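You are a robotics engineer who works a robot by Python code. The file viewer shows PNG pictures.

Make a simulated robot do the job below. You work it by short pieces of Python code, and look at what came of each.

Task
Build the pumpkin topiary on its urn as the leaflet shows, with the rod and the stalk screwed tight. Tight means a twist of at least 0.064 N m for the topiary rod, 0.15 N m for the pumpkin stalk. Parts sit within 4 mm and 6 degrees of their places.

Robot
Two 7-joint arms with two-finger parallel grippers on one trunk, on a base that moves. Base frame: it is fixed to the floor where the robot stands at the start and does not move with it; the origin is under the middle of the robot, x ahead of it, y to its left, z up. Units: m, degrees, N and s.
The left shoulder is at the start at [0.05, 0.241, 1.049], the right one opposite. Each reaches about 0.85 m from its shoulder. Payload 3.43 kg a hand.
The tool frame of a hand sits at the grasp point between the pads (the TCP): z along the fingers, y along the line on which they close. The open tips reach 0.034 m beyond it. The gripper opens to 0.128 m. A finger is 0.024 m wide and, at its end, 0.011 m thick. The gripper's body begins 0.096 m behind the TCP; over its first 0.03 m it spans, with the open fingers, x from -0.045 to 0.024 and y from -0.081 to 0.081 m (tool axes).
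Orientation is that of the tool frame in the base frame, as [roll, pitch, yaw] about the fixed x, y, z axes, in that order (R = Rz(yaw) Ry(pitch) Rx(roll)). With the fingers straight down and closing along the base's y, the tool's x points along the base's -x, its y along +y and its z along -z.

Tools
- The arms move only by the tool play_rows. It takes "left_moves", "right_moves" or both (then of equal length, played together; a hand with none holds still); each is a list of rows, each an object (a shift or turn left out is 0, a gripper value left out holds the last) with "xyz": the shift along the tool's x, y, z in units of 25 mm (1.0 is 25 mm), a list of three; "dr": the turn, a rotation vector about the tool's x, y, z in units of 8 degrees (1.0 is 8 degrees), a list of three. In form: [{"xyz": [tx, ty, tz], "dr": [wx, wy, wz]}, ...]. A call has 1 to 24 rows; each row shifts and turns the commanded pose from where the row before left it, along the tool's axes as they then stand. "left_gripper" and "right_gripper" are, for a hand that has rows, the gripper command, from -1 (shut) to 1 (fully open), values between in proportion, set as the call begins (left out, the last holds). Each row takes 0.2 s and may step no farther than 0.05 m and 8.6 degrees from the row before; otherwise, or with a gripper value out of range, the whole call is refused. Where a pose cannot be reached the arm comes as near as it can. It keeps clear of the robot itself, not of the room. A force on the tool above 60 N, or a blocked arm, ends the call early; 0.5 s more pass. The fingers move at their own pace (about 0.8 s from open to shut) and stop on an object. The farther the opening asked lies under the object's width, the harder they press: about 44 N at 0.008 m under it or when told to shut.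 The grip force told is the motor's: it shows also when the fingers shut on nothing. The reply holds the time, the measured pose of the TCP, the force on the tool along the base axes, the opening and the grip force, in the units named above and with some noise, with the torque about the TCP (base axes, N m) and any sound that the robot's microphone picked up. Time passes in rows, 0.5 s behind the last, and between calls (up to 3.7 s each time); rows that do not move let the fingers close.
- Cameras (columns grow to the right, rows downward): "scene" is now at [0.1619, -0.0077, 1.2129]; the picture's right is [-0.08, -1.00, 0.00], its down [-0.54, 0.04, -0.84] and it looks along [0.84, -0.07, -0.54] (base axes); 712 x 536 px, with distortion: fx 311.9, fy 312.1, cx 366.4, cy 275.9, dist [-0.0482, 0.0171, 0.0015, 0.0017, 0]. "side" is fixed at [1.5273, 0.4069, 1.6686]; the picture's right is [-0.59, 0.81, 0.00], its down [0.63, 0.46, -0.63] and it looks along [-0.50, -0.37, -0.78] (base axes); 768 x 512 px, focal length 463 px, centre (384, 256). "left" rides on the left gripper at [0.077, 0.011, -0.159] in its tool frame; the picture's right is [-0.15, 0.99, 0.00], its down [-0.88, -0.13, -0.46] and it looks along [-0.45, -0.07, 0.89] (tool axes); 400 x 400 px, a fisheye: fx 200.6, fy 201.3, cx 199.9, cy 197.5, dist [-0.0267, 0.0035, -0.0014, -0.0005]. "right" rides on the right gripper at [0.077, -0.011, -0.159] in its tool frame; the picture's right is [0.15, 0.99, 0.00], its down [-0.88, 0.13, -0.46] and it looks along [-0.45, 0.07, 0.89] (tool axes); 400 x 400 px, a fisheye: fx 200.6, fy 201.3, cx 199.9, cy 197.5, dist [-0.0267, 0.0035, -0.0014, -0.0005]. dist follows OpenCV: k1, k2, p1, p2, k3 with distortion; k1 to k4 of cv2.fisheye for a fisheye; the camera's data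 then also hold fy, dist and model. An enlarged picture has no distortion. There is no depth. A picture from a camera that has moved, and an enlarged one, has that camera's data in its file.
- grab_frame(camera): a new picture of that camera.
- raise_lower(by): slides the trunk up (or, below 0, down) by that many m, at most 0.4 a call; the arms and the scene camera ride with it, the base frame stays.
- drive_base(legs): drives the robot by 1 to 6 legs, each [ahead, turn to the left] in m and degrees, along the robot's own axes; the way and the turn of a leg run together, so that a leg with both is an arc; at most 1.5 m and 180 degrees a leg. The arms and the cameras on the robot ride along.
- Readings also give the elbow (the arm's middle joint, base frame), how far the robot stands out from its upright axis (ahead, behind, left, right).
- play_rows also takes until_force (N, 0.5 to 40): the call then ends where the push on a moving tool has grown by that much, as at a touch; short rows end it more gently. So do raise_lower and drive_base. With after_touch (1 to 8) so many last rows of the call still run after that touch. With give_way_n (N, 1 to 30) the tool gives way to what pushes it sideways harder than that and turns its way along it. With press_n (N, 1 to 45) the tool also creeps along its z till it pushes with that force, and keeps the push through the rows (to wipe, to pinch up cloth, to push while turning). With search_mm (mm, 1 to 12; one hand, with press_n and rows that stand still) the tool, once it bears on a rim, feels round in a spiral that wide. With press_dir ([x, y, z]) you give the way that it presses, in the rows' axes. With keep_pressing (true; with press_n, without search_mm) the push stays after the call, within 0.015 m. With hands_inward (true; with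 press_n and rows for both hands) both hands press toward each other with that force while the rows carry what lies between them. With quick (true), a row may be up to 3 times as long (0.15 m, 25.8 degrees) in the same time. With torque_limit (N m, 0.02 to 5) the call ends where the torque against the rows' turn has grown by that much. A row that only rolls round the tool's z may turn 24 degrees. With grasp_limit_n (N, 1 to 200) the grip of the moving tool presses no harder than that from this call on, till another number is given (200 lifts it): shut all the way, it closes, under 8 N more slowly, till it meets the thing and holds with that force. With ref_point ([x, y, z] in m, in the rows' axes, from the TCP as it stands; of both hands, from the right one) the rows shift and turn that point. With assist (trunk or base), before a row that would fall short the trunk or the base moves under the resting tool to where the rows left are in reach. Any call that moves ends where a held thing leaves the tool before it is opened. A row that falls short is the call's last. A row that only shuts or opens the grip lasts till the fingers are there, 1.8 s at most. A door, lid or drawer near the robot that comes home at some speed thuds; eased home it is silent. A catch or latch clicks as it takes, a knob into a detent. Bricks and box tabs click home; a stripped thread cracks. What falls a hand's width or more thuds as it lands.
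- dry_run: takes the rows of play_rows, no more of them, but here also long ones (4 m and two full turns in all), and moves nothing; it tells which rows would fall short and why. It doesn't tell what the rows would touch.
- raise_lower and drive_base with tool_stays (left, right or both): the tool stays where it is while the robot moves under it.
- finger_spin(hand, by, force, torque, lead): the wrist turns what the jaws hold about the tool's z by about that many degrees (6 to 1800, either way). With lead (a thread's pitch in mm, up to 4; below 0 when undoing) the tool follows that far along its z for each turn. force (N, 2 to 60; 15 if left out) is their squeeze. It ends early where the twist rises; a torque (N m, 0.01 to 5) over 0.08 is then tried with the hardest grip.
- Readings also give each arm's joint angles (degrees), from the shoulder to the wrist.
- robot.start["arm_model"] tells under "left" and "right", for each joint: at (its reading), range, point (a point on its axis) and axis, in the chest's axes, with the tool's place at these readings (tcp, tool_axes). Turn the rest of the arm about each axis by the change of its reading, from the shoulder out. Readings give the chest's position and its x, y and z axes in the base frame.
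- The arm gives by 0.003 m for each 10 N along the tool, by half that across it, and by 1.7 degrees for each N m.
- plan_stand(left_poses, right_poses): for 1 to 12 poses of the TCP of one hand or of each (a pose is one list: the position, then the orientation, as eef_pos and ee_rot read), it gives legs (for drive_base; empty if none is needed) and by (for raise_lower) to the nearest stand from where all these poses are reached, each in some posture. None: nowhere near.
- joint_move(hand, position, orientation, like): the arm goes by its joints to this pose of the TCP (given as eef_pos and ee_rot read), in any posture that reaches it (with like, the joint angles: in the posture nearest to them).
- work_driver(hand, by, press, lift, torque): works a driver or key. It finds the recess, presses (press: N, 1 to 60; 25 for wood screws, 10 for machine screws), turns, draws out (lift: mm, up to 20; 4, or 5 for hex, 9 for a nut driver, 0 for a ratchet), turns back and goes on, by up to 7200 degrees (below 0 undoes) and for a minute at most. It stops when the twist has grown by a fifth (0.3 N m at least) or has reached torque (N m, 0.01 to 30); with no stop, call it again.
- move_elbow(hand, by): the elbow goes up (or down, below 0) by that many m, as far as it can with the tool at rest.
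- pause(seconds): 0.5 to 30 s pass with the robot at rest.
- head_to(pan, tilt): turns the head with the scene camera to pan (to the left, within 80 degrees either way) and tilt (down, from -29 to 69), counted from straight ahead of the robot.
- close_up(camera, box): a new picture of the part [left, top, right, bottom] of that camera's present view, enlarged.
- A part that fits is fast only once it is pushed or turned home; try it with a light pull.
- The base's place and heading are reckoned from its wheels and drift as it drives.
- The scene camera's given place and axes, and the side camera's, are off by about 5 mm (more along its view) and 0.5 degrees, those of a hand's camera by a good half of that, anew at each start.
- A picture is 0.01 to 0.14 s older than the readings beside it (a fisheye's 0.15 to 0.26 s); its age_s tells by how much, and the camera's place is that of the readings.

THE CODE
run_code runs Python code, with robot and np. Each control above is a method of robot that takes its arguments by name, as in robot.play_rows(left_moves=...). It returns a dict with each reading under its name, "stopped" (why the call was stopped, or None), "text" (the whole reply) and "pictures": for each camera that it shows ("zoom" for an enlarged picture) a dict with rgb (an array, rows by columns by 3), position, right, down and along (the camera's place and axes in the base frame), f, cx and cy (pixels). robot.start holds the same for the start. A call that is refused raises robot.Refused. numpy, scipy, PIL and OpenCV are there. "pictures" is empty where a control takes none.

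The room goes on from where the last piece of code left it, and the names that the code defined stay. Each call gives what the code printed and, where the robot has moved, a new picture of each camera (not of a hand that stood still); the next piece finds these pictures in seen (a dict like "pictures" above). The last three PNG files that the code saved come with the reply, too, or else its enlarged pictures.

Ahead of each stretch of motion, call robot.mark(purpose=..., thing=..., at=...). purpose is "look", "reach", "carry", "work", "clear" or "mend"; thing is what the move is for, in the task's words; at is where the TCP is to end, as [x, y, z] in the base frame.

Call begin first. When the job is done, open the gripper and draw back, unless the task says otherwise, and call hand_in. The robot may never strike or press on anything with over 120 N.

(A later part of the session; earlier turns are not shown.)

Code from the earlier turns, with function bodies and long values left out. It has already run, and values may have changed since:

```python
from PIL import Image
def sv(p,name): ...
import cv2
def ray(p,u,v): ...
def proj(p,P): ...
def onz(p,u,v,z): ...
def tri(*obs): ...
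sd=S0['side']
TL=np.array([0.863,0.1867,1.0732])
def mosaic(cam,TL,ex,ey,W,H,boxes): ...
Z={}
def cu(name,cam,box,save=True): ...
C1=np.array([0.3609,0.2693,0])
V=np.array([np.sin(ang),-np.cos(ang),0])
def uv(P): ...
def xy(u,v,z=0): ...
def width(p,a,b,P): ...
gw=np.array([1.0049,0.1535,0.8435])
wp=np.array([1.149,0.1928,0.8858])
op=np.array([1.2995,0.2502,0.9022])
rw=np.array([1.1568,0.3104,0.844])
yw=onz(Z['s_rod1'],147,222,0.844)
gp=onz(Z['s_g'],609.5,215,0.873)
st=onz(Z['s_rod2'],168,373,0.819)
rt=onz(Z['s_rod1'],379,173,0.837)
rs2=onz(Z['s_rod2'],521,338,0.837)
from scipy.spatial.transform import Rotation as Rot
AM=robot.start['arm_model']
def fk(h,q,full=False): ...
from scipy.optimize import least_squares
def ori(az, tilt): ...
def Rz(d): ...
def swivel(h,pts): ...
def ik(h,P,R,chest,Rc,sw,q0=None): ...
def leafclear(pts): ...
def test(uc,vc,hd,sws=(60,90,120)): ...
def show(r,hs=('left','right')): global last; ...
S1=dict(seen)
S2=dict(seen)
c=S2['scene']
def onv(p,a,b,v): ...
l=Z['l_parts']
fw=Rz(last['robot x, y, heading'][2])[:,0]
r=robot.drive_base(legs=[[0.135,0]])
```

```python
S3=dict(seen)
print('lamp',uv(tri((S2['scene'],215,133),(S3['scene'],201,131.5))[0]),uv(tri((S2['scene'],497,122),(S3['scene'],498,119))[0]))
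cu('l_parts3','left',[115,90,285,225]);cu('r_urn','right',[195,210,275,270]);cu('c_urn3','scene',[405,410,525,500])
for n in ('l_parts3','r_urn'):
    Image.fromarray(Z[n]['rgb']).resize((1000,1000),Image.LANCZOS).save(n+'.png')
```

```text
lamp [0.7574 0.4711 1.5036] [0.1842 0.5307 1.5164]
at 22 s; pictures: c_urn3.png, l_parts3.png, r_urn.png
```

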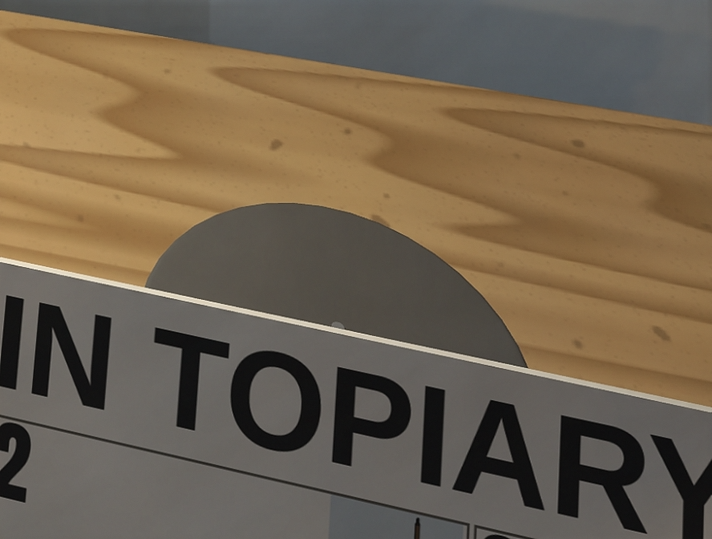

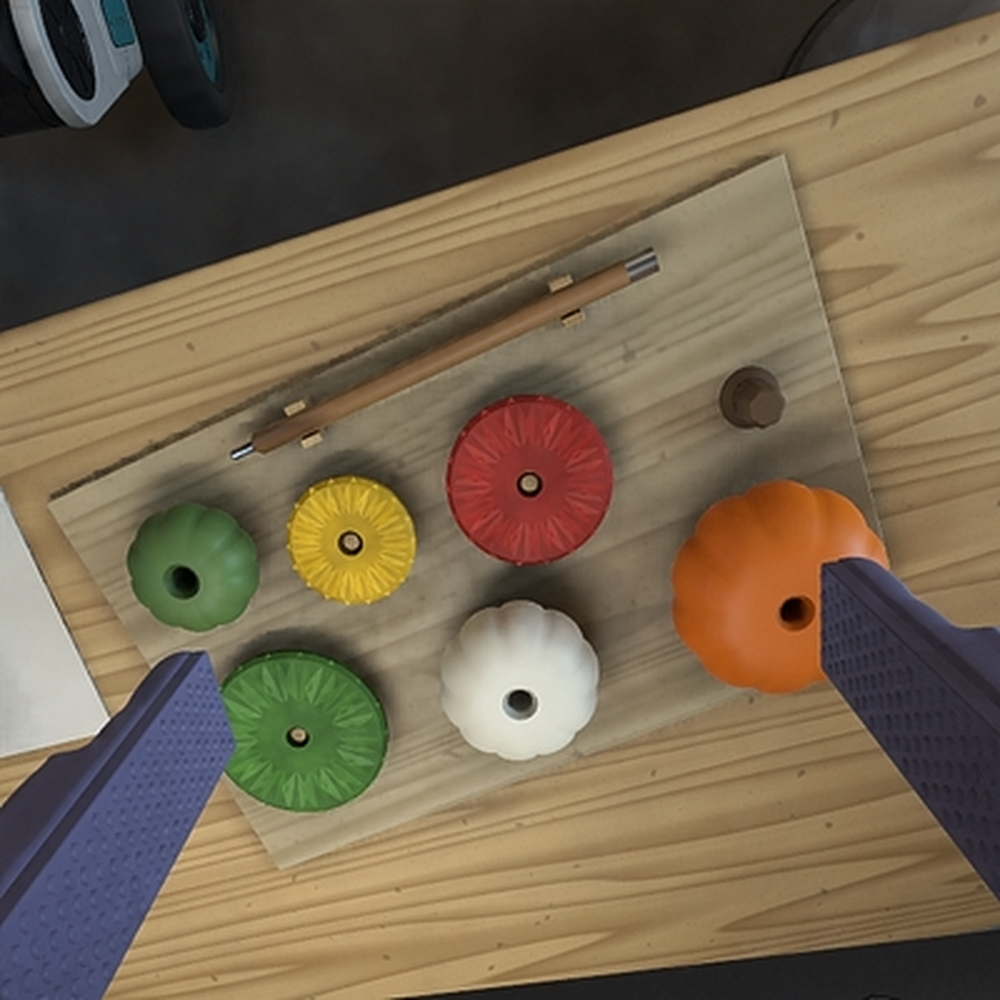

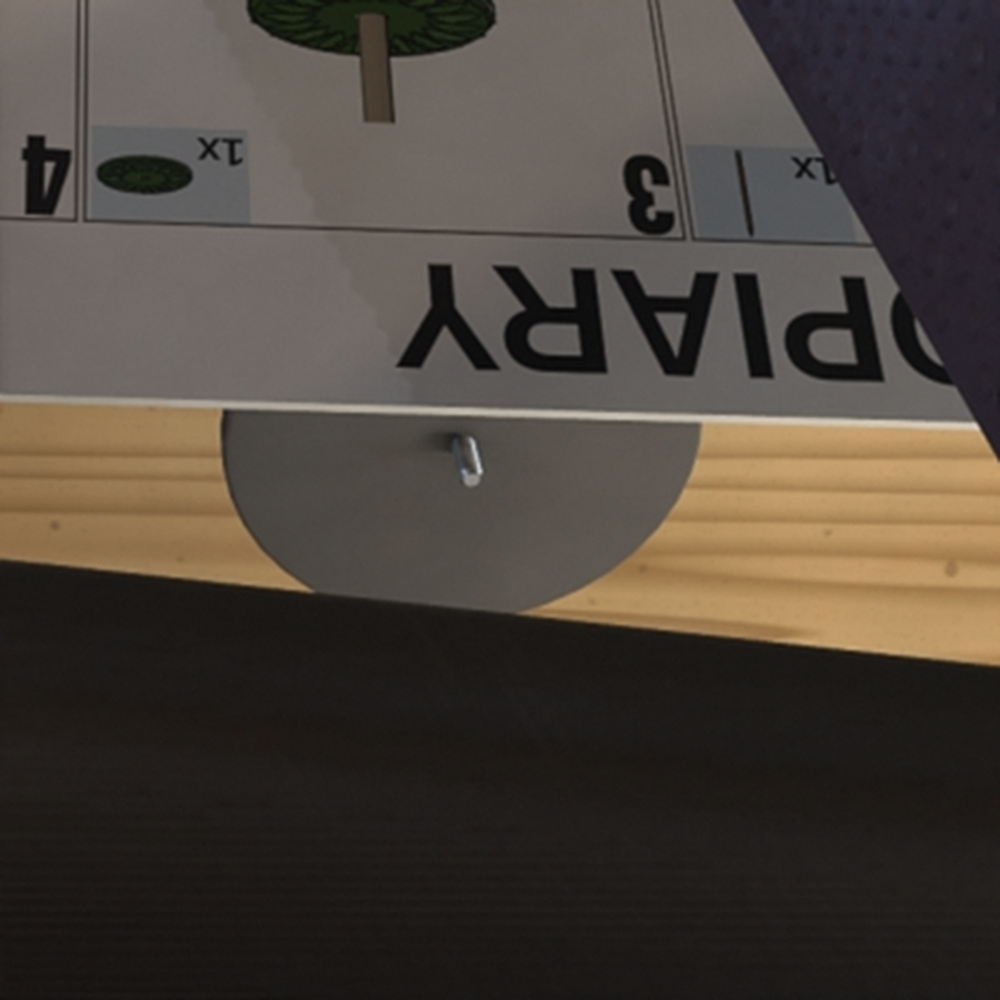

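```python
OBS=[] # (landmark, cam, stand, pic, u, v, sigma_px)
def meta(p): return {k:v for k,v in p.items() if k!='rgb'}
def add(n,cam,stand,p,u,v,s=1.0,sc=1.0): OBS.append((n,cam,stand,meta(p),(u+.5)/sc-.5,(v+.5)/sc-.5,s))
for n,pn,u,v in [('gw','s_g',270.5,193),('wp','s_w',236,111),('op','s_o',309,198),('rw','s_w',485,352),('yw','s_rod1',147,222),('gp','s_g',609.5,215),('b1','s_g',62,37),('stud','s_urn',371,161),('studf','s_urn',368,187),('rs','s_rod2',521,338),('rt','s_rod1',379,173),('stt','s_rod2',180,331)]:
    add(n,'side',0,Z[pn],u,v,1.5)
for n,pn,u,v in [('gw','c_parts',450,357),('wp','c_parts',406,194),('op','c_parts',350,97.5),('b1','c_parts',677,420),('stud','c_urn',353,128),('studf','c_urn',354,164),('b3','c_parts',37,234)]:
    add(n,'scene',0,Z[pn],u,v,1.5)
for n,u,v in [('b2',521.5,286),('b3',501.5,508),('b4',335,463)]: add(n,'side',0,sd,u,v,1.0)
for n,u,v in [('op',312.5,235),('wp',210.5,266),('gw',129,277),('rw',214.5,186),('yw',149,207),('b1',123,325),('b2',37.5,191),('b3',307.5,67.5)]: add(n,'left',1,Z['l_parts'],u,v,0.7)
for n,u,v in [('op',796.5,613),('wp',520,703.5),('gw',297,737),('rw',530,484),('yw',351,542.5),('gp',180.5,582),('b1',282,870),('b2',48,501),('b3',783,155),('rs',658,260),('rt',232,457),('stt',766,408)]: add(n,'left',2,Z['l_parts3'],u,v,0.5,2.5)
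add('stud','right',2,Z['r_urn'],472,479,1,2.5);add('studf','right',2,Z['r_urn'],463,443,1.5,2.5);add('stud','scene',2,Z['c_urn3'],338,327,1.5)
for n,u,v in [('op',151,431.5),('wp',222.5,445),('gw',290,475)]: add(n,'scene',1,S2['scene'],u,v,0.8)
for n,u,v in [('op',133.5,447),('wp',208.5,459.5),('gw',280,492)]: add(n,'scene',2,S3['scene'],u,v,0.8)
LM=dict(gw=gw,wp=wp,op=op,rw=rw,yw=yw,gp=gp,b1=np.array([.973,.034,.816]),b2=xy(.53,.1,.816),b3=xy(.95,.03,.816),b4=xy(1,.3,.816),stud=np.array([.7011,-.0014,.9096]),studf=np.array([.7011,-.0014,.896]),rs=rs2,rt=rt,stt=st+[0,0,.04])
CAM={c:np.zeros(6) for c in ('side','scene','left','right')};ST={0:np.zeros(3),1:np.zeros(3),2:np.zeros(3)}
PIV=np.array([0.7,0.2,0]);EXTRA=[]
def fix(p,cam,c=None):
    c=CAM[cam] if c is None else c
    B=np.stack([p['right'],p['down'],p['along']],1);B2=B@Rot.from_rotvec(c[3:]).as_matrix()
    q=dict(p);q['position']=np.array(p['position'])+B@c[:3];q['right'],q['down'],q['along']=B2.T;return q
def w2o(P,s): return (np.array(P)-PIV)@Rz(np.degrees(s[2])).T+PIV+np.array([s[0],s[1],0])
def o2w(P,s): return (np.array(P)-PIV-np.array([s[0],s[1],0]))@Rz(np.degrees(s[2]))+PIV
EXTRA.append(lambda L,C,S:np.r_[(L['stud']-L['studf'])[:2]/.0003,[(L[a][2]-L[b][2])/.0004 for a,b in (('b1','b2'),('b1','b3'),('b1','b4'),('rs','rt'),('gw','rw'),('gw','yw'))]])
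def ba(verbose=True):
    ln=list(LM);cn=list(CAM);sn=[s for s in ST if s]
    def un(x):
        L={n:x[3*i:3*i+3] for i,n in enumerate(ln)};k=3*len(ln)
        C={n:x[k+6*i:k+6*i+6] for i,n in enumerate(cn)};k+=6*len(cn)
        S={n:x[k+3*i:k+3*i+3] for i,n in enumerate(sn)};S[0]=np.zeros(3);return L,C,S
    def f(x,rep=False):
        L,C,S=un(x);res=[]
        for n,cam,s,p,u,v,sg in OBS:
            P=w2o(L[n],S[s]) if isinstance(n,str) else n(L,S)
            d=np.linalg.norm(P-p['position'])
            e=proj(fix(p,cam,C[cam]),P)[0]-[u,v];sg2=np.hypot(sg,0.0002*p['f']/d)
            res.append(e/sg2)
            if rep and np.abs(e/sg2).max()>2: print('  big',n if isinstance(n,str) else 'tool',cam,s,e.round(1),'mm',(e*d/p['f']*1000).round(1))
        for c in cn:
            k=1 if c in('side','scene') else .6
            res.append(C[c]/(k*np.array([.004,.004,.007,.007,.007,.007])))
        for g in EXTRA: res.append(np.atleast_1d(g(L,C,S)))
        return np.concatenate(res)
    x0=np.concatenate([LM[n] for n in ln]+[CAM[c] for c in cn]+[ST[s] for s in sn])
    s=least_squares(f,x0,loss='soft_l1',f_scale=2,x_scale=.003);L,C,S=un(s.x);LM.update(L);CAM.update(C);ST.update(S)
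    f(s.x,True);print('rms',np.sqrt(np.mean(s.fun**2)))
    if verbose:
        for c in cn: print(c,(C[c][:3]*1000).round(1),np.degrees(C[c][3:]).round(2))
        for k in sn: print('stand',k,S[k][:2],np.degrees(S[k][2]).round(2))
        for n in ln: print(n,uv(L[n]))
ba()
cur=2
print('robot',uv(o2w(last['chest position'],ST[2])),14-(np.degrees(np.arctan2(last['chest axes'][0][1],last['chest axes'][0][0]))-np.degrees(ST[2][2])))
def Ro(R): return Rz(np.degrees(ST[cur][2]))@R
def Po(P): return w2o(P,ST[cur])
def eul(R): return Rot.from_matrix(R).as_euler('xyz',degrees=True)
def pose6(P,R): return np.r_[P,eul(R)].round(4).tolist()
pr=[pose6(Po(xy(.265,.345,z)),Ro(ori(100,0))) for z in (1.1,1.15)]
pl=[pose6(Po(xy(.265,.345,z)),Ro(ori(120,0))) for z in (1.17,1.21)]+[pose6(Po(xy(.275,.345,.92)),Ro(ori(180,33))),pose6(Po(xy(.914,.144,.86)),Ro(ori(60,0)))]
for kw in (dict(right_poses=pr),dict(left_poses=pl),dict(left_poses=pl,right_poses=pr),dict(left_poses=pl[:2],right_poses=pr)):
    print(robot.plan_stand(**kw)['text'])
```

```text
rms 0.47411957222844264
side [-0.4  2.4 -0.1] [-0.01  0.04  0.35]
scene [-0.8  3.8  5.2] [-0.14  0.03  0.15]
left [-1.8 -0.6 -4. ] [ 0.3  -0.25 -0.03]
right [ 0.6  1.4 -1.2] [-0.16  0.07  0.01]
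stand 1 [-0.0428  0.0004] -1.9
stand 2 [-0.0442  0.0024] -2.04
gw [0.5959 0.2682 0.8366]
wp [0.7455 0.2657 0.8787]
op [0.9064 0.247  0.8943]
rw [0.7827 0.1528 0.8366]
yw [0.6724 0.1572 0.8366]
gp [0.5773 0.1461 0.8637]
b1 [0.5359 0.3771 0.8105]
b2 [0.499  0.0886 0.8105]
b3 [0.9524 0.0305 0.8105]
b4 [0.9924 0.3144 0.8105]
stud [0.2624 0.3436 0.9045]
studf [0.2623 0.3435 0.8909]
rs [0.8771 0.0596 0.8305]
rt [0.6231 0.0929 0.8305]
stt [0.916  0.1452 0.8508]
robot [ 0.3235 -0.2779  1.2292] 97.23808234167244
legs: [[0.0, -45.0], [-0.1061, 0.0], [0.0, 105.0]]
by: 0.0
legs: [[0.0, -45.0], [-0.1061, 0.0], [0.0, -15.0]]
by: 0.0
legs: None
by: None
legs: None
by: None
at 22 s; pictures: scene, side
```

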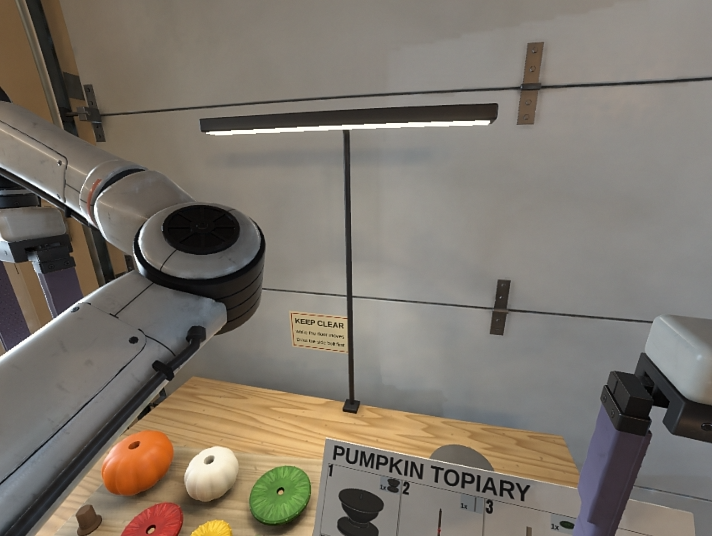

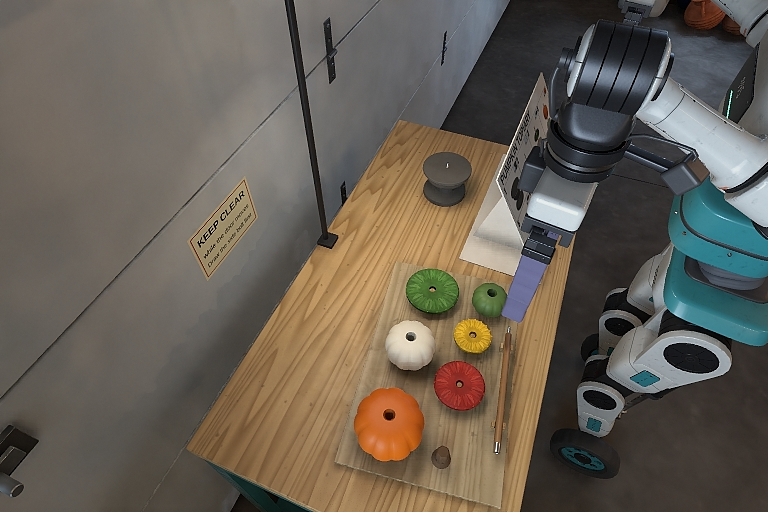

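```python
ch=np.array(last['chest position']);pl_=np.array(last['left_eef_pos'])
robot.mark(purpose='reach',thing='topiary rod',at=(ch+Rz(22)@(pl_-ch)).round(3).tolist())
r=robot.drive_base(legs=[[0,22]]);show(r)
if r['stopped'] is None:
    robot.mark(purpose='look',thing='topiary rod',at=r['left_eef_pos'])
    r=robot.head_to(pan=5,tilt=42);show(r)
```

```text
stopped: None
   clock: 24.3
   left_eef_pos: [1.1753, 0.5579, 1.2388]
   left_ee_rot: [179.9, -0.1, 117.0]
   left_ft_force: [0.7, -0.2, 0.3]
   left_ft_torque: [0.03, -0.01, -0.01]
   left_opening: 0.1279
   left_grip_force: 0.1
   left_joint angles: [109.4, -4.9, 64.2, 91.7, 67.7, 115.2, 83.7]
   left_elbow: [0.9421, 0.4269, 1.3411]
   right_eef_pos: [0.6201, 0.2534, 1.1932]
   right_ee_rot: [-180.0, 0.0, 116.9]
   right_ft_force: [-1.0, -0.7, -0.8]
   right_ft_torque: [-0.01, -0.04, 0.02]
   right_opening: 0.1279
   right_grip_force: 0.1
   right_joint angles: [102.2, 33.6, -64.4, 111.6, -66.7, 115.1, -94.4]
   right_elbow: [0.3656, 0.1655, 1.2922]
   trunk travel left (down, up): [-0.4, 0.001]
   robot x, y, heading: [0.5786, 0.6229, -63.0]
   stands out: [0.4, 0.28, 0.582, 0.465]
   chest position: [0.5786, 0.6229, 1.2292]
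   chest axes: [[0.4542, -0.8909, 0.0], [0.8909, 0.4542, -0.0002], [0.0002, 0.0001, 1.0]]
   head pan, tilt: [20.1, 18.1]
   stops so far: 1
stopped: None
   clock: 25.6
   left_eef_pos: [1.1752, 0.5581, 1.2388]
   left_ee_rot: [179.9, -0.1, 117.0]
   left_ft_force: [0.4, 0.3, -0.1]
   left_ft_torque: [0.01, 0.03, -0.02]
   left_opening: 0.1279
   left_grip_force: 0.1
   left_joint angles: [109.4, -4.9, 64.2, 91.7, 67.7, 115.2, 83.7]
   left_elbow: [0.9421, 0.4269, 1.3411]
   right_eef_pos: [0.62, 0.2534, 1.1931]
   right_ee_rot: [180.0, 0.0, 117.0]
   right_ft_force: [-1.2, -0.4, 0.8]
   right_ft_torque: [-0.01, -0.01, -0.01]
   right_opening: 0.1279
   right_grip_force: 0.0
   right_joint angles: [102.2, 33.6, -64.4, 111.6, -66.7, 115.1, -94.4]
   right_elbow: [0.3656, 0.1658, 1.2928]
   trunk travel left (down, up): [-0.4, 0.001]
   robot x, y, heading: [0.5786, 0.6229, -63.0]
   stands out: [0.4, 0.28, 0.582, 0.466]
   chest position: [0.5784, 0.6227, 1.2292]
   chest axes: [[0.4544, -0.8908, 0.0], [0.8908, 0.4544, 0.0], [0.0, 0.0, 1.0]]
   head pan, tilt: [5.0, 42.1]
   stops so far: 1
at 26 s; pictures: scene, right, left, side
```

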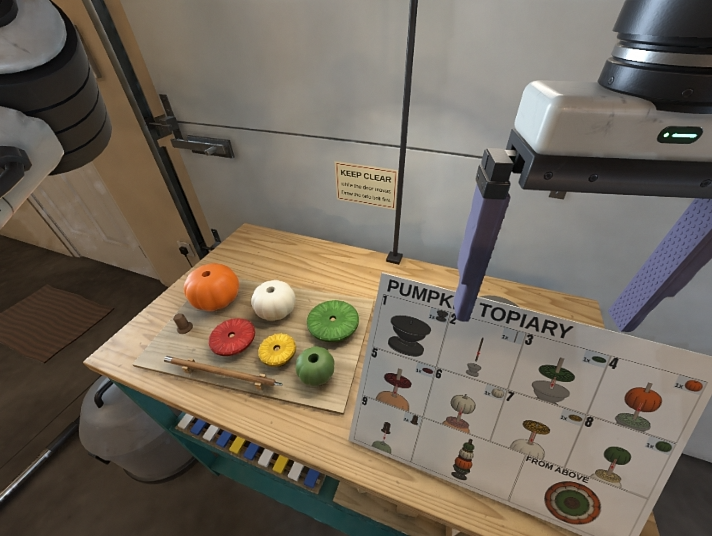

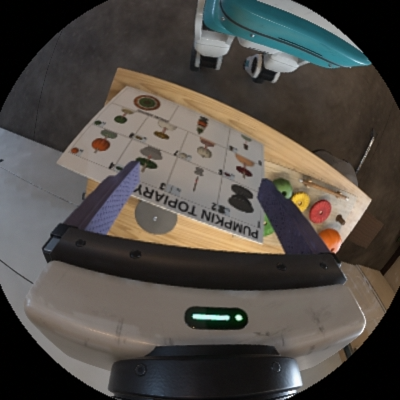

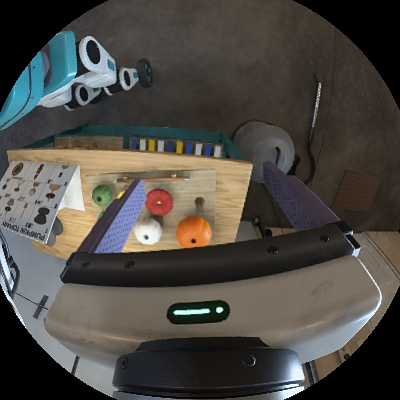

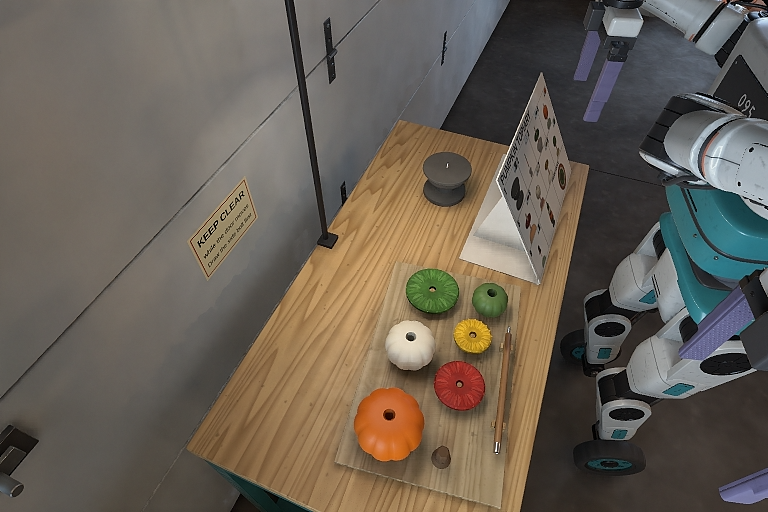

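```python
from scipy.ndimage import map_coordinates,gaussian_filter
ST[3]=ST[2].copy();cur=3
def tocam(cam,Pw): return np.array(Pw) if cam=='side' else Po(Pw)
def zoomat(cam,Pw,half=0.03):
    p=robot.grab_frame(camera=cam)['pictures'][cam];P=tocam(cam,Pw);c=proj(fix(p,cam),P)[0]
    H,W=p['rgb'].shape[:2];hp=max(half*p['f']/np.linalg.norm(P-p['position']),H/12.0);wp_=hp*W/H
    if not(0<c[0]<W and 0<c[1]<H): return None
    cx=np.clip(c[0],wp_,W-wp_);cy=np.clip(c[1],hp,H-hp)
    return robot.close_up(camera=cam,box=[int(round(t)) for t in(cx-wp_,cy-hp,cx+wp_,cy+hp)])['pictures']['zoom']
def circ(C,r,n=72,a0=0,a1=360):
    t=np.radians(np.linspace(a0,a1,n,endpoint=False));return np.array(C)+r*np.stack([np.cos(t),np.sin(t),0*t],1)
def samp(im,q): return np.stack([map_coordinates(im[...,k],[q[...,1],q[...,0]],order=1,mode='nearest') for k in range(3)],-1)
def fitcirc(z,cam,Pw,r,rng=0.004,dr=0.0006):
    p=fix(z,cam);P=tocam(cam,Pw);im=gaussian_filter(np.sqrt(np.asarray(z['rgb'],float)+5),(.7,.7,0))
    mm=np.linalg.norm(P-p['position'])/p['f'];d=max(1.0*mm,0.0002)
    def score(x):
        C=P+[x[0],x[1],0];a=samp(im,proj(p,circ(C,r+x[2]+d)));b=samp(im,proj(p,circ(C,r+x[2]-d)))
        return -np.mean(np.sqrt(np.linalg.norm(a-b,axis=1)))+(1e3*max(0,abs(x[2])-dr))**2
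    g=np.arange(-rng,rng+1e-9,max(0.0004,rng/10))
    x0=min(([a,b,0] for a in g for b in g),key=score)
    from scipy.optimize import minimize
    s=minimize(score,x0,method='Nelder-Mead',options=dict(initial_simplex=np.array(x0)+np.vstack([np.zeros(3),np.eye(3)*.0003]),xatol=1e-5))
    return P+[s.x[0],s.x[1],0],r+s.x[2],-s.fun
def tile(z,c,hp,pts=(),label='',N=300):
    s=N/(2*hp);M=np.array([[s,0,N/2-s*c[0]],[0,s,N/2-s*c[1]]])
    im=cv2.warpAffine(np.asarray(z['rgb']).astype(np.uint8),M,(N,N),flags=cv2.INTER_CUBIC)
    for q in pts:
        a=M@[q[0],q[1],1]
        if np.all(np.abs(a)<1e4): cv2.circle(im,(int(round(a[0])),int(round(a[1]))),1,(0,255,255),-1)
    cv2.putText(im,label,(3,14),cv2.FONT_HERSHEY_SIMPLEX,.45,(255,255,255),1);return im,M
def sheet(ts,name,nc=4):
    ts=list(ts)
    while len(ts)%nc: ts.append(np.zeros_like(ts[0]))
    Image.fromarray(np.vstack([np.hstack(ts[i:i+nc]) for i in range(0,len(ts),nc)])).save(name)
HR=dict(gw=.0073,rw=.0073,yw=.0073,op=.0103,wp=.0103,gp=.0103)
def survey(items,name='sv.png',rng=.004):
    ts=[];out=[]
    for cam,n in items:
        z=zoomat(cam,LM[n]);
        if z is None: continue
        p=fix(z,cam);P=tocam(cam,LM[n]);hp=0.018*p['f']/np.linalg.norm(P-p['position']);c=proj(p,P)[0]
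        if n in HR:
            C,r,s=fitcirc(z,cam,LM[n],HR[n],rng);t,M=tile(z,c,hp,proj(p,circ(C,r,16)),'%d %s %s'%(len(out),cam,n));q=proj(p,C)[0]
            print(len(out),cam,n,((C-P)*1000).round(1),'r %.1f s %.2f'%(r*1000,s))
        else: t,M=tile(z,c,hp,[c],'%d %s %s'%(len(out),cam,n));q=None
        ts.append(t);out.append((n,cam,z,q,M))
    sheet(ts,name);return out
def accept(out,idx=(),man={},s=0.7):
    for i in idx:
        n,cam,z,q,M=out[i];add(n,cam,0 if cam=='side' else cur,z,q[0],q[1],s)
    for i,a in man.items():
        n,cam,z,q,M=out[i];add(n,cam,0 if cam=='side' else cur,z,(a[0]-M[0,2])/M[0,0],(a[1]-M[1,2])/M[1,1],1.0)
o=survey([('scene',n) for n in HR]+[('side',n) for n in HR]+[('left',n) for n in('op','wp','rw','gp')]+[('right','rw'),('right','stud'),('scene','rs'),('scene','rt')])
```

```text
0 scene gw [2.2 0.8 0. ] r 7.4 s 2.33
1 scene rw [1.1 1.3 0. ] r 7.4 s 2.24
2 scene yw [1.3 0.7 0. ] r 7.4 s 2.53
3 scene op [1.3 2.  0. ] r 10.4 s 1.78
4 scene wp [1.6 1.5 0. ] r 10.4 s 1.97
5 scene gp [3.2 0.3 0. ] r 10.3 s 1.93
6 side gw [-0.  -0.5  0. ] r 7.4 s 2.26
7 side rw [ 0.  -0.3  0. ] r 7.4 s 2.33
8 side yw [-0.1 -0.4  0. ] r 7.5 s 2.54
9 side op [ 0.1 -0.1  0. ] r 10.5 s 1.83
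10 side wp [ 0.3 -0.3  0. ] r 10.5 s 1.68
11 side gp [ 0.1 -0.   0. ] r 10.4 s 1.66
12 left op [2.5 2.8 0. ] r 10.3 s 1.77
13 left wp [2.9 1.9 0. ] r 10.3 s 2.19
14 left rw [1.8 2.3 0. ] r 7.3 s 2.20
15 left gp [2.8 0.7 0. ] r 10.2 s 2.13
16 right rw [-2.4  1.6  0. ] r 7.2 s 2.32
at 26 s; pictures: sv.png
```

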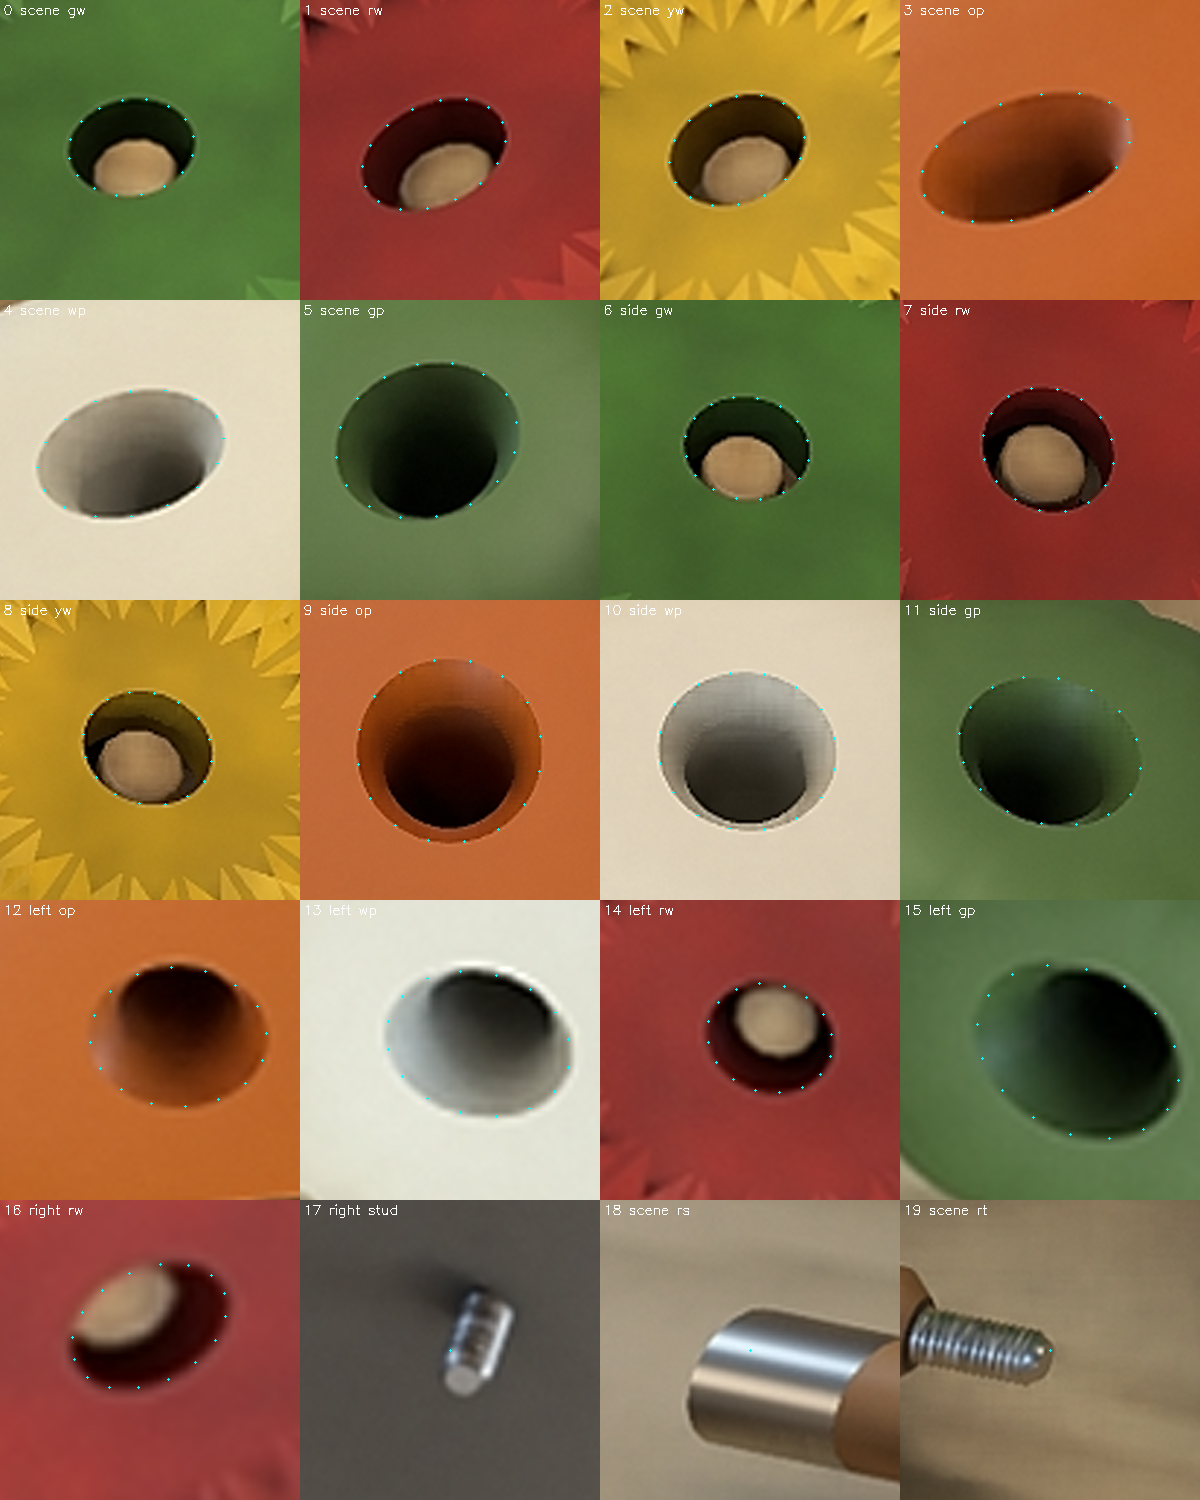

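```python
HR.update(gw=.0074,rw=.0074,yw=.0074,op=.0104,wp=.0104,gp=.0104)
accept(o,range(17),{17:(163,180),18:(132,172),19:(140,162)});ba()
def chest():
    return np.array(last['chest position']),np.array(last['chest axes']).T
def W(P): return uv(o2w(P,ST[cur]))
def T(u,v,z): return Po(xy(u,v,z))
def O(az,t): return Ro(ori(az,t))
def ikk(h,P,R,sw,q0): return ik(h,P,R,*chest(),sw,q0)
print('robot',W(last['chest position']),W(last['left_eef_pos']))
rd=uv(LM['rs'])-uv(LM['rt']);azr=np.degrees(np.arctan2(rd[1],rd[0]));print('rod az',azr,np.linalg.norm(rd))
rdir=(LM['rt']-LM['rs'])/np.linalg.norm(rd);G=LM['rs']+0.12*rdir;print(uv(G))
q0=np.array(last['left_joint angles'])
def jpath(h,qa,qb,n=25):
    c,Rc=chest();out=[]
    for t in np.linspace(0,1,n):
        P,R,pts,_=fk(h,qa+(qb-qa)*t,True);out.append(np.vstack([Rc@P+c,Rc@pts[5]+c,Rc@pts[3]+c]))
    out=np.array(out);a,b=out[0,0],out[-1,0];d=b-a
    s=np.clip((out[:,0]-a)@d/(d@d),0,1);dev=np.linalg.norm(out[:,0]-a-s[:,None]*d,axis=1).max()
    return out,dev,min(a[2],b[2])-out[:,0,2].min()
for az in (azr,azr+180):
  for zz in (0.86,0.95):
    for sw in (20,45,70):
        q,e,pts,s=ikk('left',Po(G)*[1,1,0]+[0,0,zz],O(az,0),sw,[40,30,-30,100,40,-100,0])
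        print(round(az),zz,q.round(),'%.2f'%e,round(s),W(pts[3]),jpath('left',q0,q)[1:])
```

```text
big b1 left 1 [-0.6 -1.4] mm [-1.2 -2.9]
rms 0.49025362185622673
side [0.1 2.2 0.1] [-0.04  0.09  0.22]
scene [-0.3  3.9  5.4] [-0.21 -0.05  0.11]
left [-1.7 -1.  -4.1] [ 0.36 -0.28 -0.08]
right [ 0.1  0.9 -1. ] [-0.1   0.25  0.26]
stand 1 [-0.0415  0.0005] -1.96
stand 2 [-0.0429  0.0025] -2.1
stand 3 [-0.0407  0.0017] -1.8
gw [0.5948 0.2671 0.8357]
wp [0.7444 0.2645 0.8774]
op [0.9055 0.2456 0.893 ]
rw [0.7813 0.1514 0.8355]
yw [0.6709 0.156  0.8357]
gp [0.5769 0.1447 0.8642]
b1 [0.5349 0.3759 0.8096]
b2 [0.4971 0.0874 0.8096]
b3 [0.951  0.0285 0.8096]
b4 [0.9917 0.3125 0.8096]
stud [0.2616 0.3429 0.9042]
studf [0.2616 0.3428 0.8905]
rs [0.8756 0.0574 0.8284]
rt [0.621  0.0911 0.8284]
stt [0.9149 0.1434 0.8496]
robot [ 0.3222 -0.2793  1.2292] [ 0.8918 -0.0901  1.2388]
rod az -7.543075712424594 0.25680207894354223
[0.7566 0.0732 0.8284]
-8 0.86 [  23.   28.  -10.   97.   33. -115.   96.] 0.01 31 [ 0.7382 -0.2055  0.9844] (np.float64(0.39178114638864114), np.float64(0.0))
-8 0.86 [  27.   38.  -21.   97.   45. -108.  105.] 0.00 45 [ 0.7795 -0.2156  1.0152] (np.float64(0.41008733807917724), np.float64(0.0))
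-8 0.86 [ 42.  53. -49.  97.  64. -93. 116.] 0.00 70 [ 0.8353 -0.217   1.0902] (np.float64(0.47452639052707574), np.float64(0.0))
-8 0.95 [  40.   46.  -27.  102.   59. -115.  113.] 0.01 52 [ 0.8159 -0.1972  1.0683] (np.float64(0.4515757796288205), np.float64(0.0))
-8 0.95 [  40.   46.  -27.  102.   60. -115.  114.] 0.00 52 [ 0.816  -0.1971  1.0684] (np.float64(0.4517575910680688), np.float64(0.0))
-8 0.95 [  53.   57.  -50.  102.   73. -102.  120.] 0.00 70 [ 0.8498 -0.2072  1.1303] (np.float64(0.5084272873280438), np.float64(0.0))
172 0.86 [  23.   28.  -10.   97.   33. -115.  -84.] 0.01 31 [ 0.7382 -0.2055  0.9844] (np.float64(0.3917832672875416), np.float64(0.0))
172 0.86 [  27.   38.  -21.   97.   45. -108.  -75.] 0.00 45 [ 0.7795 -0.2155  1.0152] (np.float64(0.41009568344380376), np.float64(0.0))
172 0.86 [ 42.  53. -49.  97.  64. -93. -64.] 0.00 70 [ 0.8353 -0.217   1.0902] (np.float64(0.4745189430544748), np.float64(0.0))
172 0.95 [  40.   46.  -27.  102.   59. -115.  -67.] 0.01 52 [ 0.8159 -0.1972  1.0683] (np.float64(0.45156259909200513), np.float64(0.0))
172 0.95 [  40.   46.  -27.  102.   60. -115.  -67.] 0.00 52 [ 0.816  -0.1971  1.0684] (np.float64(0.45174441952330696), np.float64(0.0))
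172 0.95 [  53.   57.  -50.  102.   73. -102.  -60.] 0.00 70 [ 0.8498 -0.2072  1.1303] (np.float64(0.5084195010453314), np.float64(0.0))
at 26 s; pictures: none, as the robot has not moved
```

```python
from scipy.optimize import minimize
Ppre=Po(G)*[1,1,0]+[0,0,0.96];Rg=O(azr,0)
q1,e,pts,s=ikk('left',Ppre,Rg,62,[40,30,-30,100,40,-100,100]);print(q1)
def cost(qm):
    c=0
    for a,b in((q0,qm),(qm,q1)):
        o_,dev,sk=jpath('left',a,b,10)
        c+=np.linalg.norm(np.diff(o_[:,0],axis=0),axis=1).sum()+0.3*np.linalg.norm(np.diff(o_[:,1],axis=0),axis=1).sum()+0.002*np.linalg.norm(b-a)
        c+=200*max(0,dev-.15)**2+200*max(0,sk-.01)**2+200*max(0,1.08-o_[:,1,2].min())**2
        if a is q0: c+=200*max(0,1.05-o_[:,0,2].min())**2
    return c+0.001*(qm[5]+15)**2
s=minimize(cost,(q0+q1)/2,method='Powell',bounds=[(a+8,b-8) for a,b in AM['left']['range']],options=dict(maxfev=2500));qm=s.x;print(qm,s.fun)
for a,b in((q0,qm),(qm,q1)):
    o_,dev,sk=jpath('left',a,b,7);print(dev,sk)
    for p in o_: print(W(p[0]).round(2),W(p[1]).round(2),W(p[2]).round(2))
# handover
def rotw(R,axis,deg): return Rot.from_rotvec(np.array(axis)/np.linalg.norm(axis)*np.radians(deg)).as_matrix()@R
for inc in (40,50):
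    RL=O(0,-inc);PL=T(.58,.13,1.08);print('L z',W(PL+RL[:,2])-W(PL),'x',W(PL+RL[:,0])-W(PL))
    for sw in(45,70,90):
        q,e,pts,s=ikk('left',PL,RL,sw,q1);print(' L',q.round(),'%.2f'%e,W(pts[3]))
    zR=-RL[:,0];xR=RL[:,1]*np.sign(RL[:,1]@Ro(-V));RR=np.stack([xR,np.cross(zR,xR),zR],1);PR=PL+.022*RL[:,2]+.085*RL[:,0]
    for sw in(60,90):
        q,e,pts,s=ikk('right',PR,RR,sw,last['right_joint angles']);print(' R',q.round(),'%.2f'%e,W(pts[3]),W(pts[5]))
print(W(last['right_eef_pos']))
```

```text
[  47.5258   52.5094  -38.8826  102.5392   68.3286 -108.7531  117.862 ]
[ -0.0907  -7.0212   6.1662 124.1918  34.605  -20.3261 103.958 ] 2.6232010612637375
0.17800139539359347 0.0
[ 0.89 -0.09  1.24] [ 0.89 -0.09  1.48] [ 0.63 -0.01  1.34]
[ 0.96 -0.17  1.24] [ 0.87 -0.05  1.42] [0.64 0.01 1.25]
[ 0.98 -0.2   1.31] [ 0.84 -0.02  1.36] [0.63 0.   1.15]
[ 0.97 -0.13  1.38] [0.81 0.01 1.29] [ 0.62 -0.03  1.06]
[0.91 0.   1.39] [0.76 0.02 1.21] [ 0.59 -0.09  0.99]
[0.82 0.13 1.3 ] [0.71 0.01 1.14] [ 0.57 -0.17  0.94]
[0.69 0.19 1.14] [ 0.65 -0.03  1.07] [ 0.54 -0.26  0.92]
0.17886072679673384 0.004845088284206822
[0.69 0.19 1.14] [ 0.65 -0.03  1.07] [ 0.54 -0.26  0.92]
[0.61 0.24 1.13] [0.65 0.01 1.1 ] [ 0.6  -0.24  0.93]
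[0.56 0.25 1.09] [0.65 0.03 1.12] [ 0.66 -0.21  0.94]
[0.55 0.23 1.04] [0.66 0.05 1.14] [ 0.71 -0.19  0.97]
[0.59 0.2  0.98] [0.68 0.07 1.16] [ 0.76 -0.18  1.01]
[0.67 0.15 0.96] [0.71 0.07 1.18] [ 0.81 -0.19  1.06]
[0.76 0.07 0.96] [0.76 0.07 1.2 ] [ 0.84 -0.2   1.11]
L z [-0.6428  0.     -0.766 ] x [-0.766   0.      0.6428]
 L [  57.   35.  -31.   91.   98. -106.  125.] 0.00 [ 0.7907 -0.1179  1.1013]
 L [ 74.  48. -60.  91. 115. -88. 120.] 0.00 [ 0.8332 -0.14    1.1757]
 L [ 95.  51. -91.  91. 130. -76. 112.] 0.00 [ 0.8429 -0.1489  1.2455]
 R [  67.   26.  -56.  112. -103.   69.  -88.] 0.00 [0.0538 0.1211 1.1298] [0.32   0.13   1.2695]
 R [ 94.  34. -87. 112. -89.  43. -85.] 0.00 [0.0199 0.1296 1.2502] [0.32   0.13   1.2695]
L z [-0.766   0.     -0.6428] x [-0.6428  0.      0.766 ]
 L [  53.   37.  -29.   89.  105. -101.  120.] 0.00 [ 0.7952 -0.133   1.0901]
 L [ 69.  49. -59.  89. 122. -85. 113.] 0.00 [ 0.8371 -0.1525  1.1626]
 L [ 90.  53. -90.  89. 138. -74. 104.] 0.00 [ 0.8478 -0.1578  1.2305]
 R [  74.   18.  -56.  105. -102.   81.  -86.] 0.00 [0.0977 0.1333 1.1594] [0.3569 0.13   1.3118]
 R [ 98.  26. -84. 105. -84.  57. -84.] 0.00 [0.0588 0.1353 1.272 ] [0.3569 0.13   1.3118]
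[0.2848 0.0904 1.1931]
at 26 s; pictures: none, as the robot has not moved
```

```python
def cost(qm):
    c=0
    for a,b in((q0,qm),(qm,q1)):
        o_,dev,sk=jpath('left',a,b,9)
        c+=np.linalg.norm(np.diff(o_[:,0],axis=0),axis=1).sum()+0.3*np.linalg.norm(np.diff(o_[:,1],axis=0),axis=1).sum()+0.002*np.linalg.norm(b-a)
        c+=500*max(0,dev-.165)**2+200*max(0,sk-.01)**2+200*max(0,1.06-o_[:,1,2].min())**2+200*max(0,.68-min(W(p)[0] for p in o_[:,0]))**2
        if a is q0: c+=200*max(0,1.05-o_[:,0,2].min())**2
    return c+0.001*(qm[5]+12)**2
bd=[(a+8,b-8) for a,b in AM['left']['range']];bd[1]=(8,80)
for x0 in ((q0+q1)/2,np.array([20,12,15,105,30,-12,100.]),np.array([30,40,35,70,60,-12,100.])):
    s=minimize(cost,x0,method='L-BFGS-B',bounds=bd,options=dict(maxfun=1500,eps=.05));print(s.x,s.fun)
    for a,b in((q0,s.x),(s.x,q1)):
        o_,dev,sk=jpath('left',a,b,5);print(dev,sk)
        for p in o_: print(W(p[0]).round(2),W(p[1]).round(2),W(p[2]).round(2))
```

```text
[ 97.4605  27.7725  48.1557  15.1863  95.9408 -13.0488  99.6206] 2.392350661588512
0.16716746971593946 0.0
[ 0.89 -0.09  1.24] [ 0.89 -0.09  1.48] [ 0.63 -0.01  1.34]
[ 1.07 -0.08  1.3 ] [ 0.93 -0.03  1.49] [ 0.68 -0.02  1.33]
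[1.19 0.01 1.4 ] [0.97 0.03 1.47] [ 0.72 -0.03  1.31]
[1.22 0.14 1.46] [1.   0.07 1.42] [ 0.75 -0.05  1.29]
[1.17 0.24 1.45] [1.02 0.1  1.35] [ 0.79 -0.08  1.28]
0.15437008478346517 0.0
[1.17 0.24 1.45] [1.02 0.1  1.35] [ 0.79 -0.08  1.28]
[1.11 0.2  1.5 ] [1.05 0.03 1.36] [ 0.81 -0.09  1.22]
[0.95 0.26 1.41] [0.99 0.03 1.38] [ 0.82 -0.12  1.18]
[0.82 0.24 1.17] [0.88 0.07 1.32] [ 0.83 -0.16  1.14]
[0.76 0.07 0.96] [0.76 0.07 1.2 ] [ 0.84 -0.2   1.11]
[  8.0911   8.      10.7006 107.8568  24.5335  -4.2964 100.3016] 2.7417712267190115
0.1944298243564243 0.0
[ 0.89 -0.09  1.24] [ 0.89 -0.09  1.48] [ 0.63 -0.01  1.34]
[ 0.98 -0.21  1.26] [ 0.88 -0.04  1.4 ] [0.65 0.01 1.21]
[ 0.99 -0.17  1.39] [0.86 0.01 1.3 ] [ 0.66 -0.03  1.08]
[0.94 0.05 1.38] [0.81 0.03 1.18] [ 0.65 -0.12  0.98]
[0.82 0.21 1.14] [0.74 0.01 1.05] [ 0.63 -0.24  0.93]
0.1729851361281748 0.0
[0.82 0.21 1.14] [0.74 0.01 1.05] [ 0.63 -0.24  0.93]
[0.73 0.28 1.12] [0.73 0.05 1.1 ] [ 0.69 -0.21  0.96]
[0.67 0.28 1.05] [0.73 0.07 1.15] [ 0.75 -0.19  1.  ]
[0.69 0.2  0.98] [0.73 0.08 1.18] [ 0.8  -0.19  1.05]
[0.76 0.07 0.96] [0.76 0.07 1.2 ] [ 0.84 -0.2   1.11]
[ -5.5346  49.5694  39.6534  67.2027 131.2004 -13.3667 101.4819] 2.2724266905907897
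0.16592474329218915 0.0
[ 0.89 -0.09  1.24] [ 0.89 -0.09  1.48] [ 0.63 -0.01  1.34]
[ 1.08 -0.16  1.17] [ 0.96 -0.05  1.34] [ 0.71 -0.02  1.19]
[ 1.22 -0.19  1.19] [ 1.01 -0.07  1.22] [ 0.75 -0.11  1.07]
[ 1.27 -0.12  1.19] [ 1.04 -0.13  1.12] [ 0.78 -0.24  1.01]
[ 1.23 -0.04  1.09] [ 1.06 -0.21  1.06] [ 0.8  -0.36  1.04]
0.1513728148375381 0.0
[ 1.23 -0.04  1.09] [ 1.06 -0.21  1.06] [ 0.8  -0.36  1.04]
[1.03 0.15 1.09] [ 1.01 -0.09  1.09] [ 0.81 -0.31  1.04]
[0.83 0.19 1.04] [ 0.93 -0.    1.13] [ 0.82 -0.27  1.05]
[0.74 0.15 0.98] [0.84 0.05 1.17] [ 0.83 -0.23  1.08]
[0.76 0.07 0.96] [0.76 0.07 1.2 ] [ 0.84 -0.2   1.11]
at 26 s; pictures: none, as the robot has not moved
```

```python
qm=np.array([15,12,10,92,35,-10,100.])
for a,b in((q0,qm),(qm,q1)):
    o_,dev,sk=jpath('left',a,b,13);print(dev,sk,[W(p[0]).round(2) for p in o_[::3]])
def jm(h,q):
    c,Rc=chest();P,R=fk(h,q);p=pose6(Rc@P+c,Rot.from_matrix(Rc@R).as_matrix())
    return robot.joint_move(hand=h,position=p[:3],orientation=p[3:],like=[float(x) for x in q])
if jpath('left',q0,qm)[1]<0.195:
    robot.mark(purpose='reach',thing='topiary rod',at=Ppre.round(3).tolist())
    r=jm('left',qm);show(r,('left',))
    if r['stopped'] is None and np.abs(np.array(r['left_joint angles'])-qm).max()<15:
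        r=jm('left',q1);show(r,('left',))
```

```text
0.23108562782211922 0.0 [array([ 0.89, -0.09,  1.24]), array([ 1.  , -0.19,  1.27]), array([ 1.03, -0.12,  1.39]), array([0.99, 0.11, 1.36]), array([0.86, 0.26, 1.06])]
0.1454471883217931 0.0009378627881501123 [array([0.86, 0.26, 1.06]), array([0.77, 0.31, 1.06]), array([0.71, 0.28, 1.02]), array([0.71, 0.2 , 0.98]), array([0.76, 0.07, 0.96])]
at 26 s; pictures: none, as the robot has not moved
```

```python
best=None
for j1 in(0,8,16):
 for j2 in (10,18,26):
  for j3 in(5,15,25):
   for j4 in(90,105,115):
    for j5 in(25,60,90,120):
        q=np.array([j1,j2,j3,j4,j5,-8,100.]);a=jpath('left',q0,q,9);b=jpath('left',q,q1,9)
        if max(a[1],b[1])>0.188 or min(W(p)[0] for p in b[0][:,0])<.64 or b[0][:,0,2].min()<.95: continue
        L=sum(np.linalg.norm(np.diff(x[0][:,0],axis=0),axis=1).sum() for x in(a,b))
        if best is None or L<best[0]: best=(L,q)
print(best);qm=best[1]
for a,b in((q0,qm),(qm,q1)):
    o_,dev,sk=jpath('left',a,b,13);print(dev,sk,[W(p[0]).round(2) for p in o_[::3]],o_[:,1,2].min())
robot.mark(purpose='reach',thing='topiary rod',at=Ppre.round(3).tolist())
r=jm('left',qm);show(r,('left',))
if r['stopped'] is None and np.abs(np.array(r['left_joint angles'])-qm).max()<15:
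    r=jm('left',q1);show(r,('left',))
```

```text
(np.float64(1.2930269318248186), array([  0.,  10.,  15., 105.,  25.,  -8., 100.]))
0.18618528349439112 0.0 [array([ 0.89, -0.09,  1.24]), array([ 0.98, -0.21,  1.25]), array([ 1.01, -0.16,  1.37]), array([0.97, 0.06, 1.32]), array([0.86, 0.18, 1.03])] 0.9954364109902407
0.1745434770700792 0.005547784542849765 [array([0.86, 0.18, 1.03]), array([0.77, 0.26, 1.04]), array([0.7 , 0.26, 1.  ]), array([0.7 , 0.19, 0.96]), array([0.76, 0.07, 0.96])] 0.9954364109902407
Traceback (most recent call last):
  File "code26", line 15, in <module>
    r=jm('left',qm);show(r,('left',))
  File "code25", line 6, in jm
    return robot.joint_move(hand=h,position=p[:3],orientation=p[3:],like=[float(x) for x in q])
           ~~~~~~~~~~~~~~~~^^^^^^^^^^^^^^^^^^^^^^^^^^^^^^^^^^^^^^^^^^^^^^^^^^^^^^^^^^^^^^^^^^^^
Refused: it found no way there; nothing moved
at 26 s; pictures: scene, side
```

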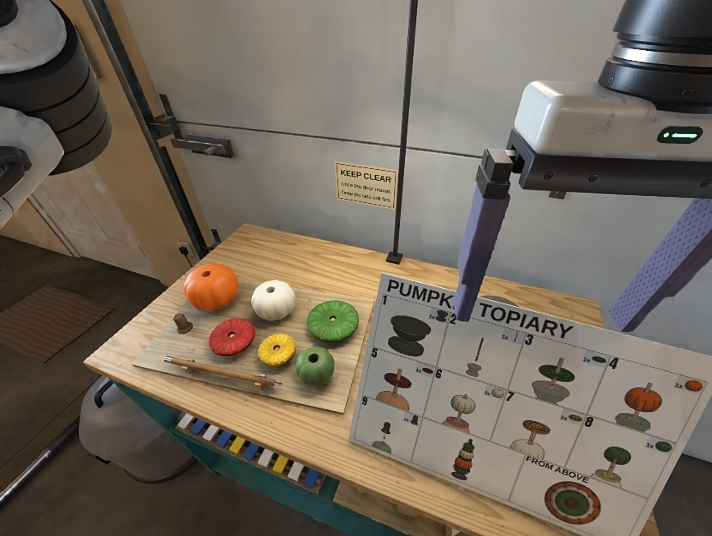

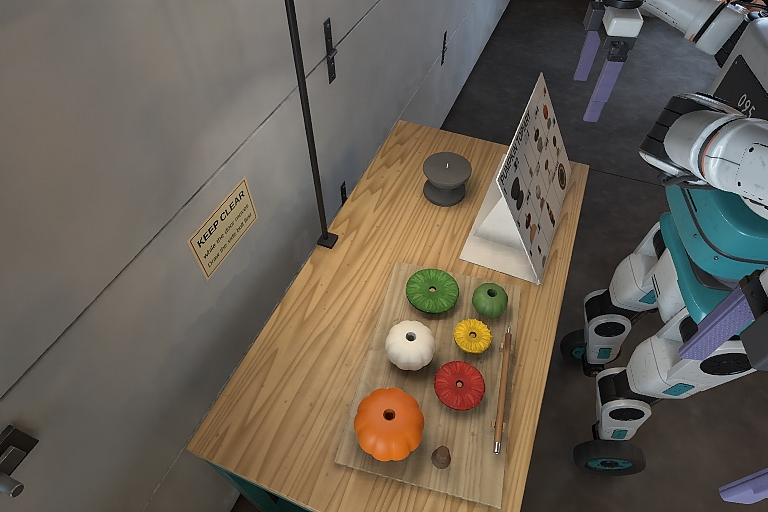

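```python
def tdev(o_):
    n=len(o_);return np.linalg.norm(o_[:,0]-np.linspace(o_[0,0],o_[-1,0],n),axis=1).max()
for q in (qm,[ -5.5,49.6,39.7,67.2,131.2,-13.4,101.5],[97.5,27.8,48.2,15.2,95.9,-13,99.6]):
    print(tdev(jpath('left',q0,np.array(q))[0]),tdev(jpath('left',np.array(q),q1)[0]))
try:
    r=jm('left',q1);show(r,('left',))
except robot.Refused as e: print('refused',e)
```

```text
0.3352592832171604 0.17525780697035465
0.20187082807572446 0.238788243210831
0.18065164841547557 0.22986670674435797
stopped: None
   clock: 33.0
   left_eef_pos: [1.0779, 0.3694, 0.9596]
   left_ee_rot: [-179.8, -0.1, -160.4]
   left_ft_force: [-0.8, 0.1, 0.6]
   left_ft_torque: [0.0, 0.01, 0.0]
   left_opening: 0.1279
   left_grip_force: 0.0
   left_joint angles: [47.0, 51.9, -37.9, 102.5, 67.8, -109.2, 117.5]
   left_elbow: [1.1008, 0.6569, 1.102]
   trunk travel left (down, up): [-0.4, 0.001]
   robot x, y, heading: [0.5786, 0.6229, -63.0]
   stands out: [0.535, 0.28, 0.552, 0.466]
   chest position: [0.5784, 0.6227, 1.2293]
   chest axes: [[0.4544, -0.8908, 0.0], [0.8908, 0.4544, 0.0], [0.0, 0.0, 1.0]]
   head pan, tilt: [5.0, 42.1]
   stops so far: 1
at 33 s; pictures: scene, left, side
```

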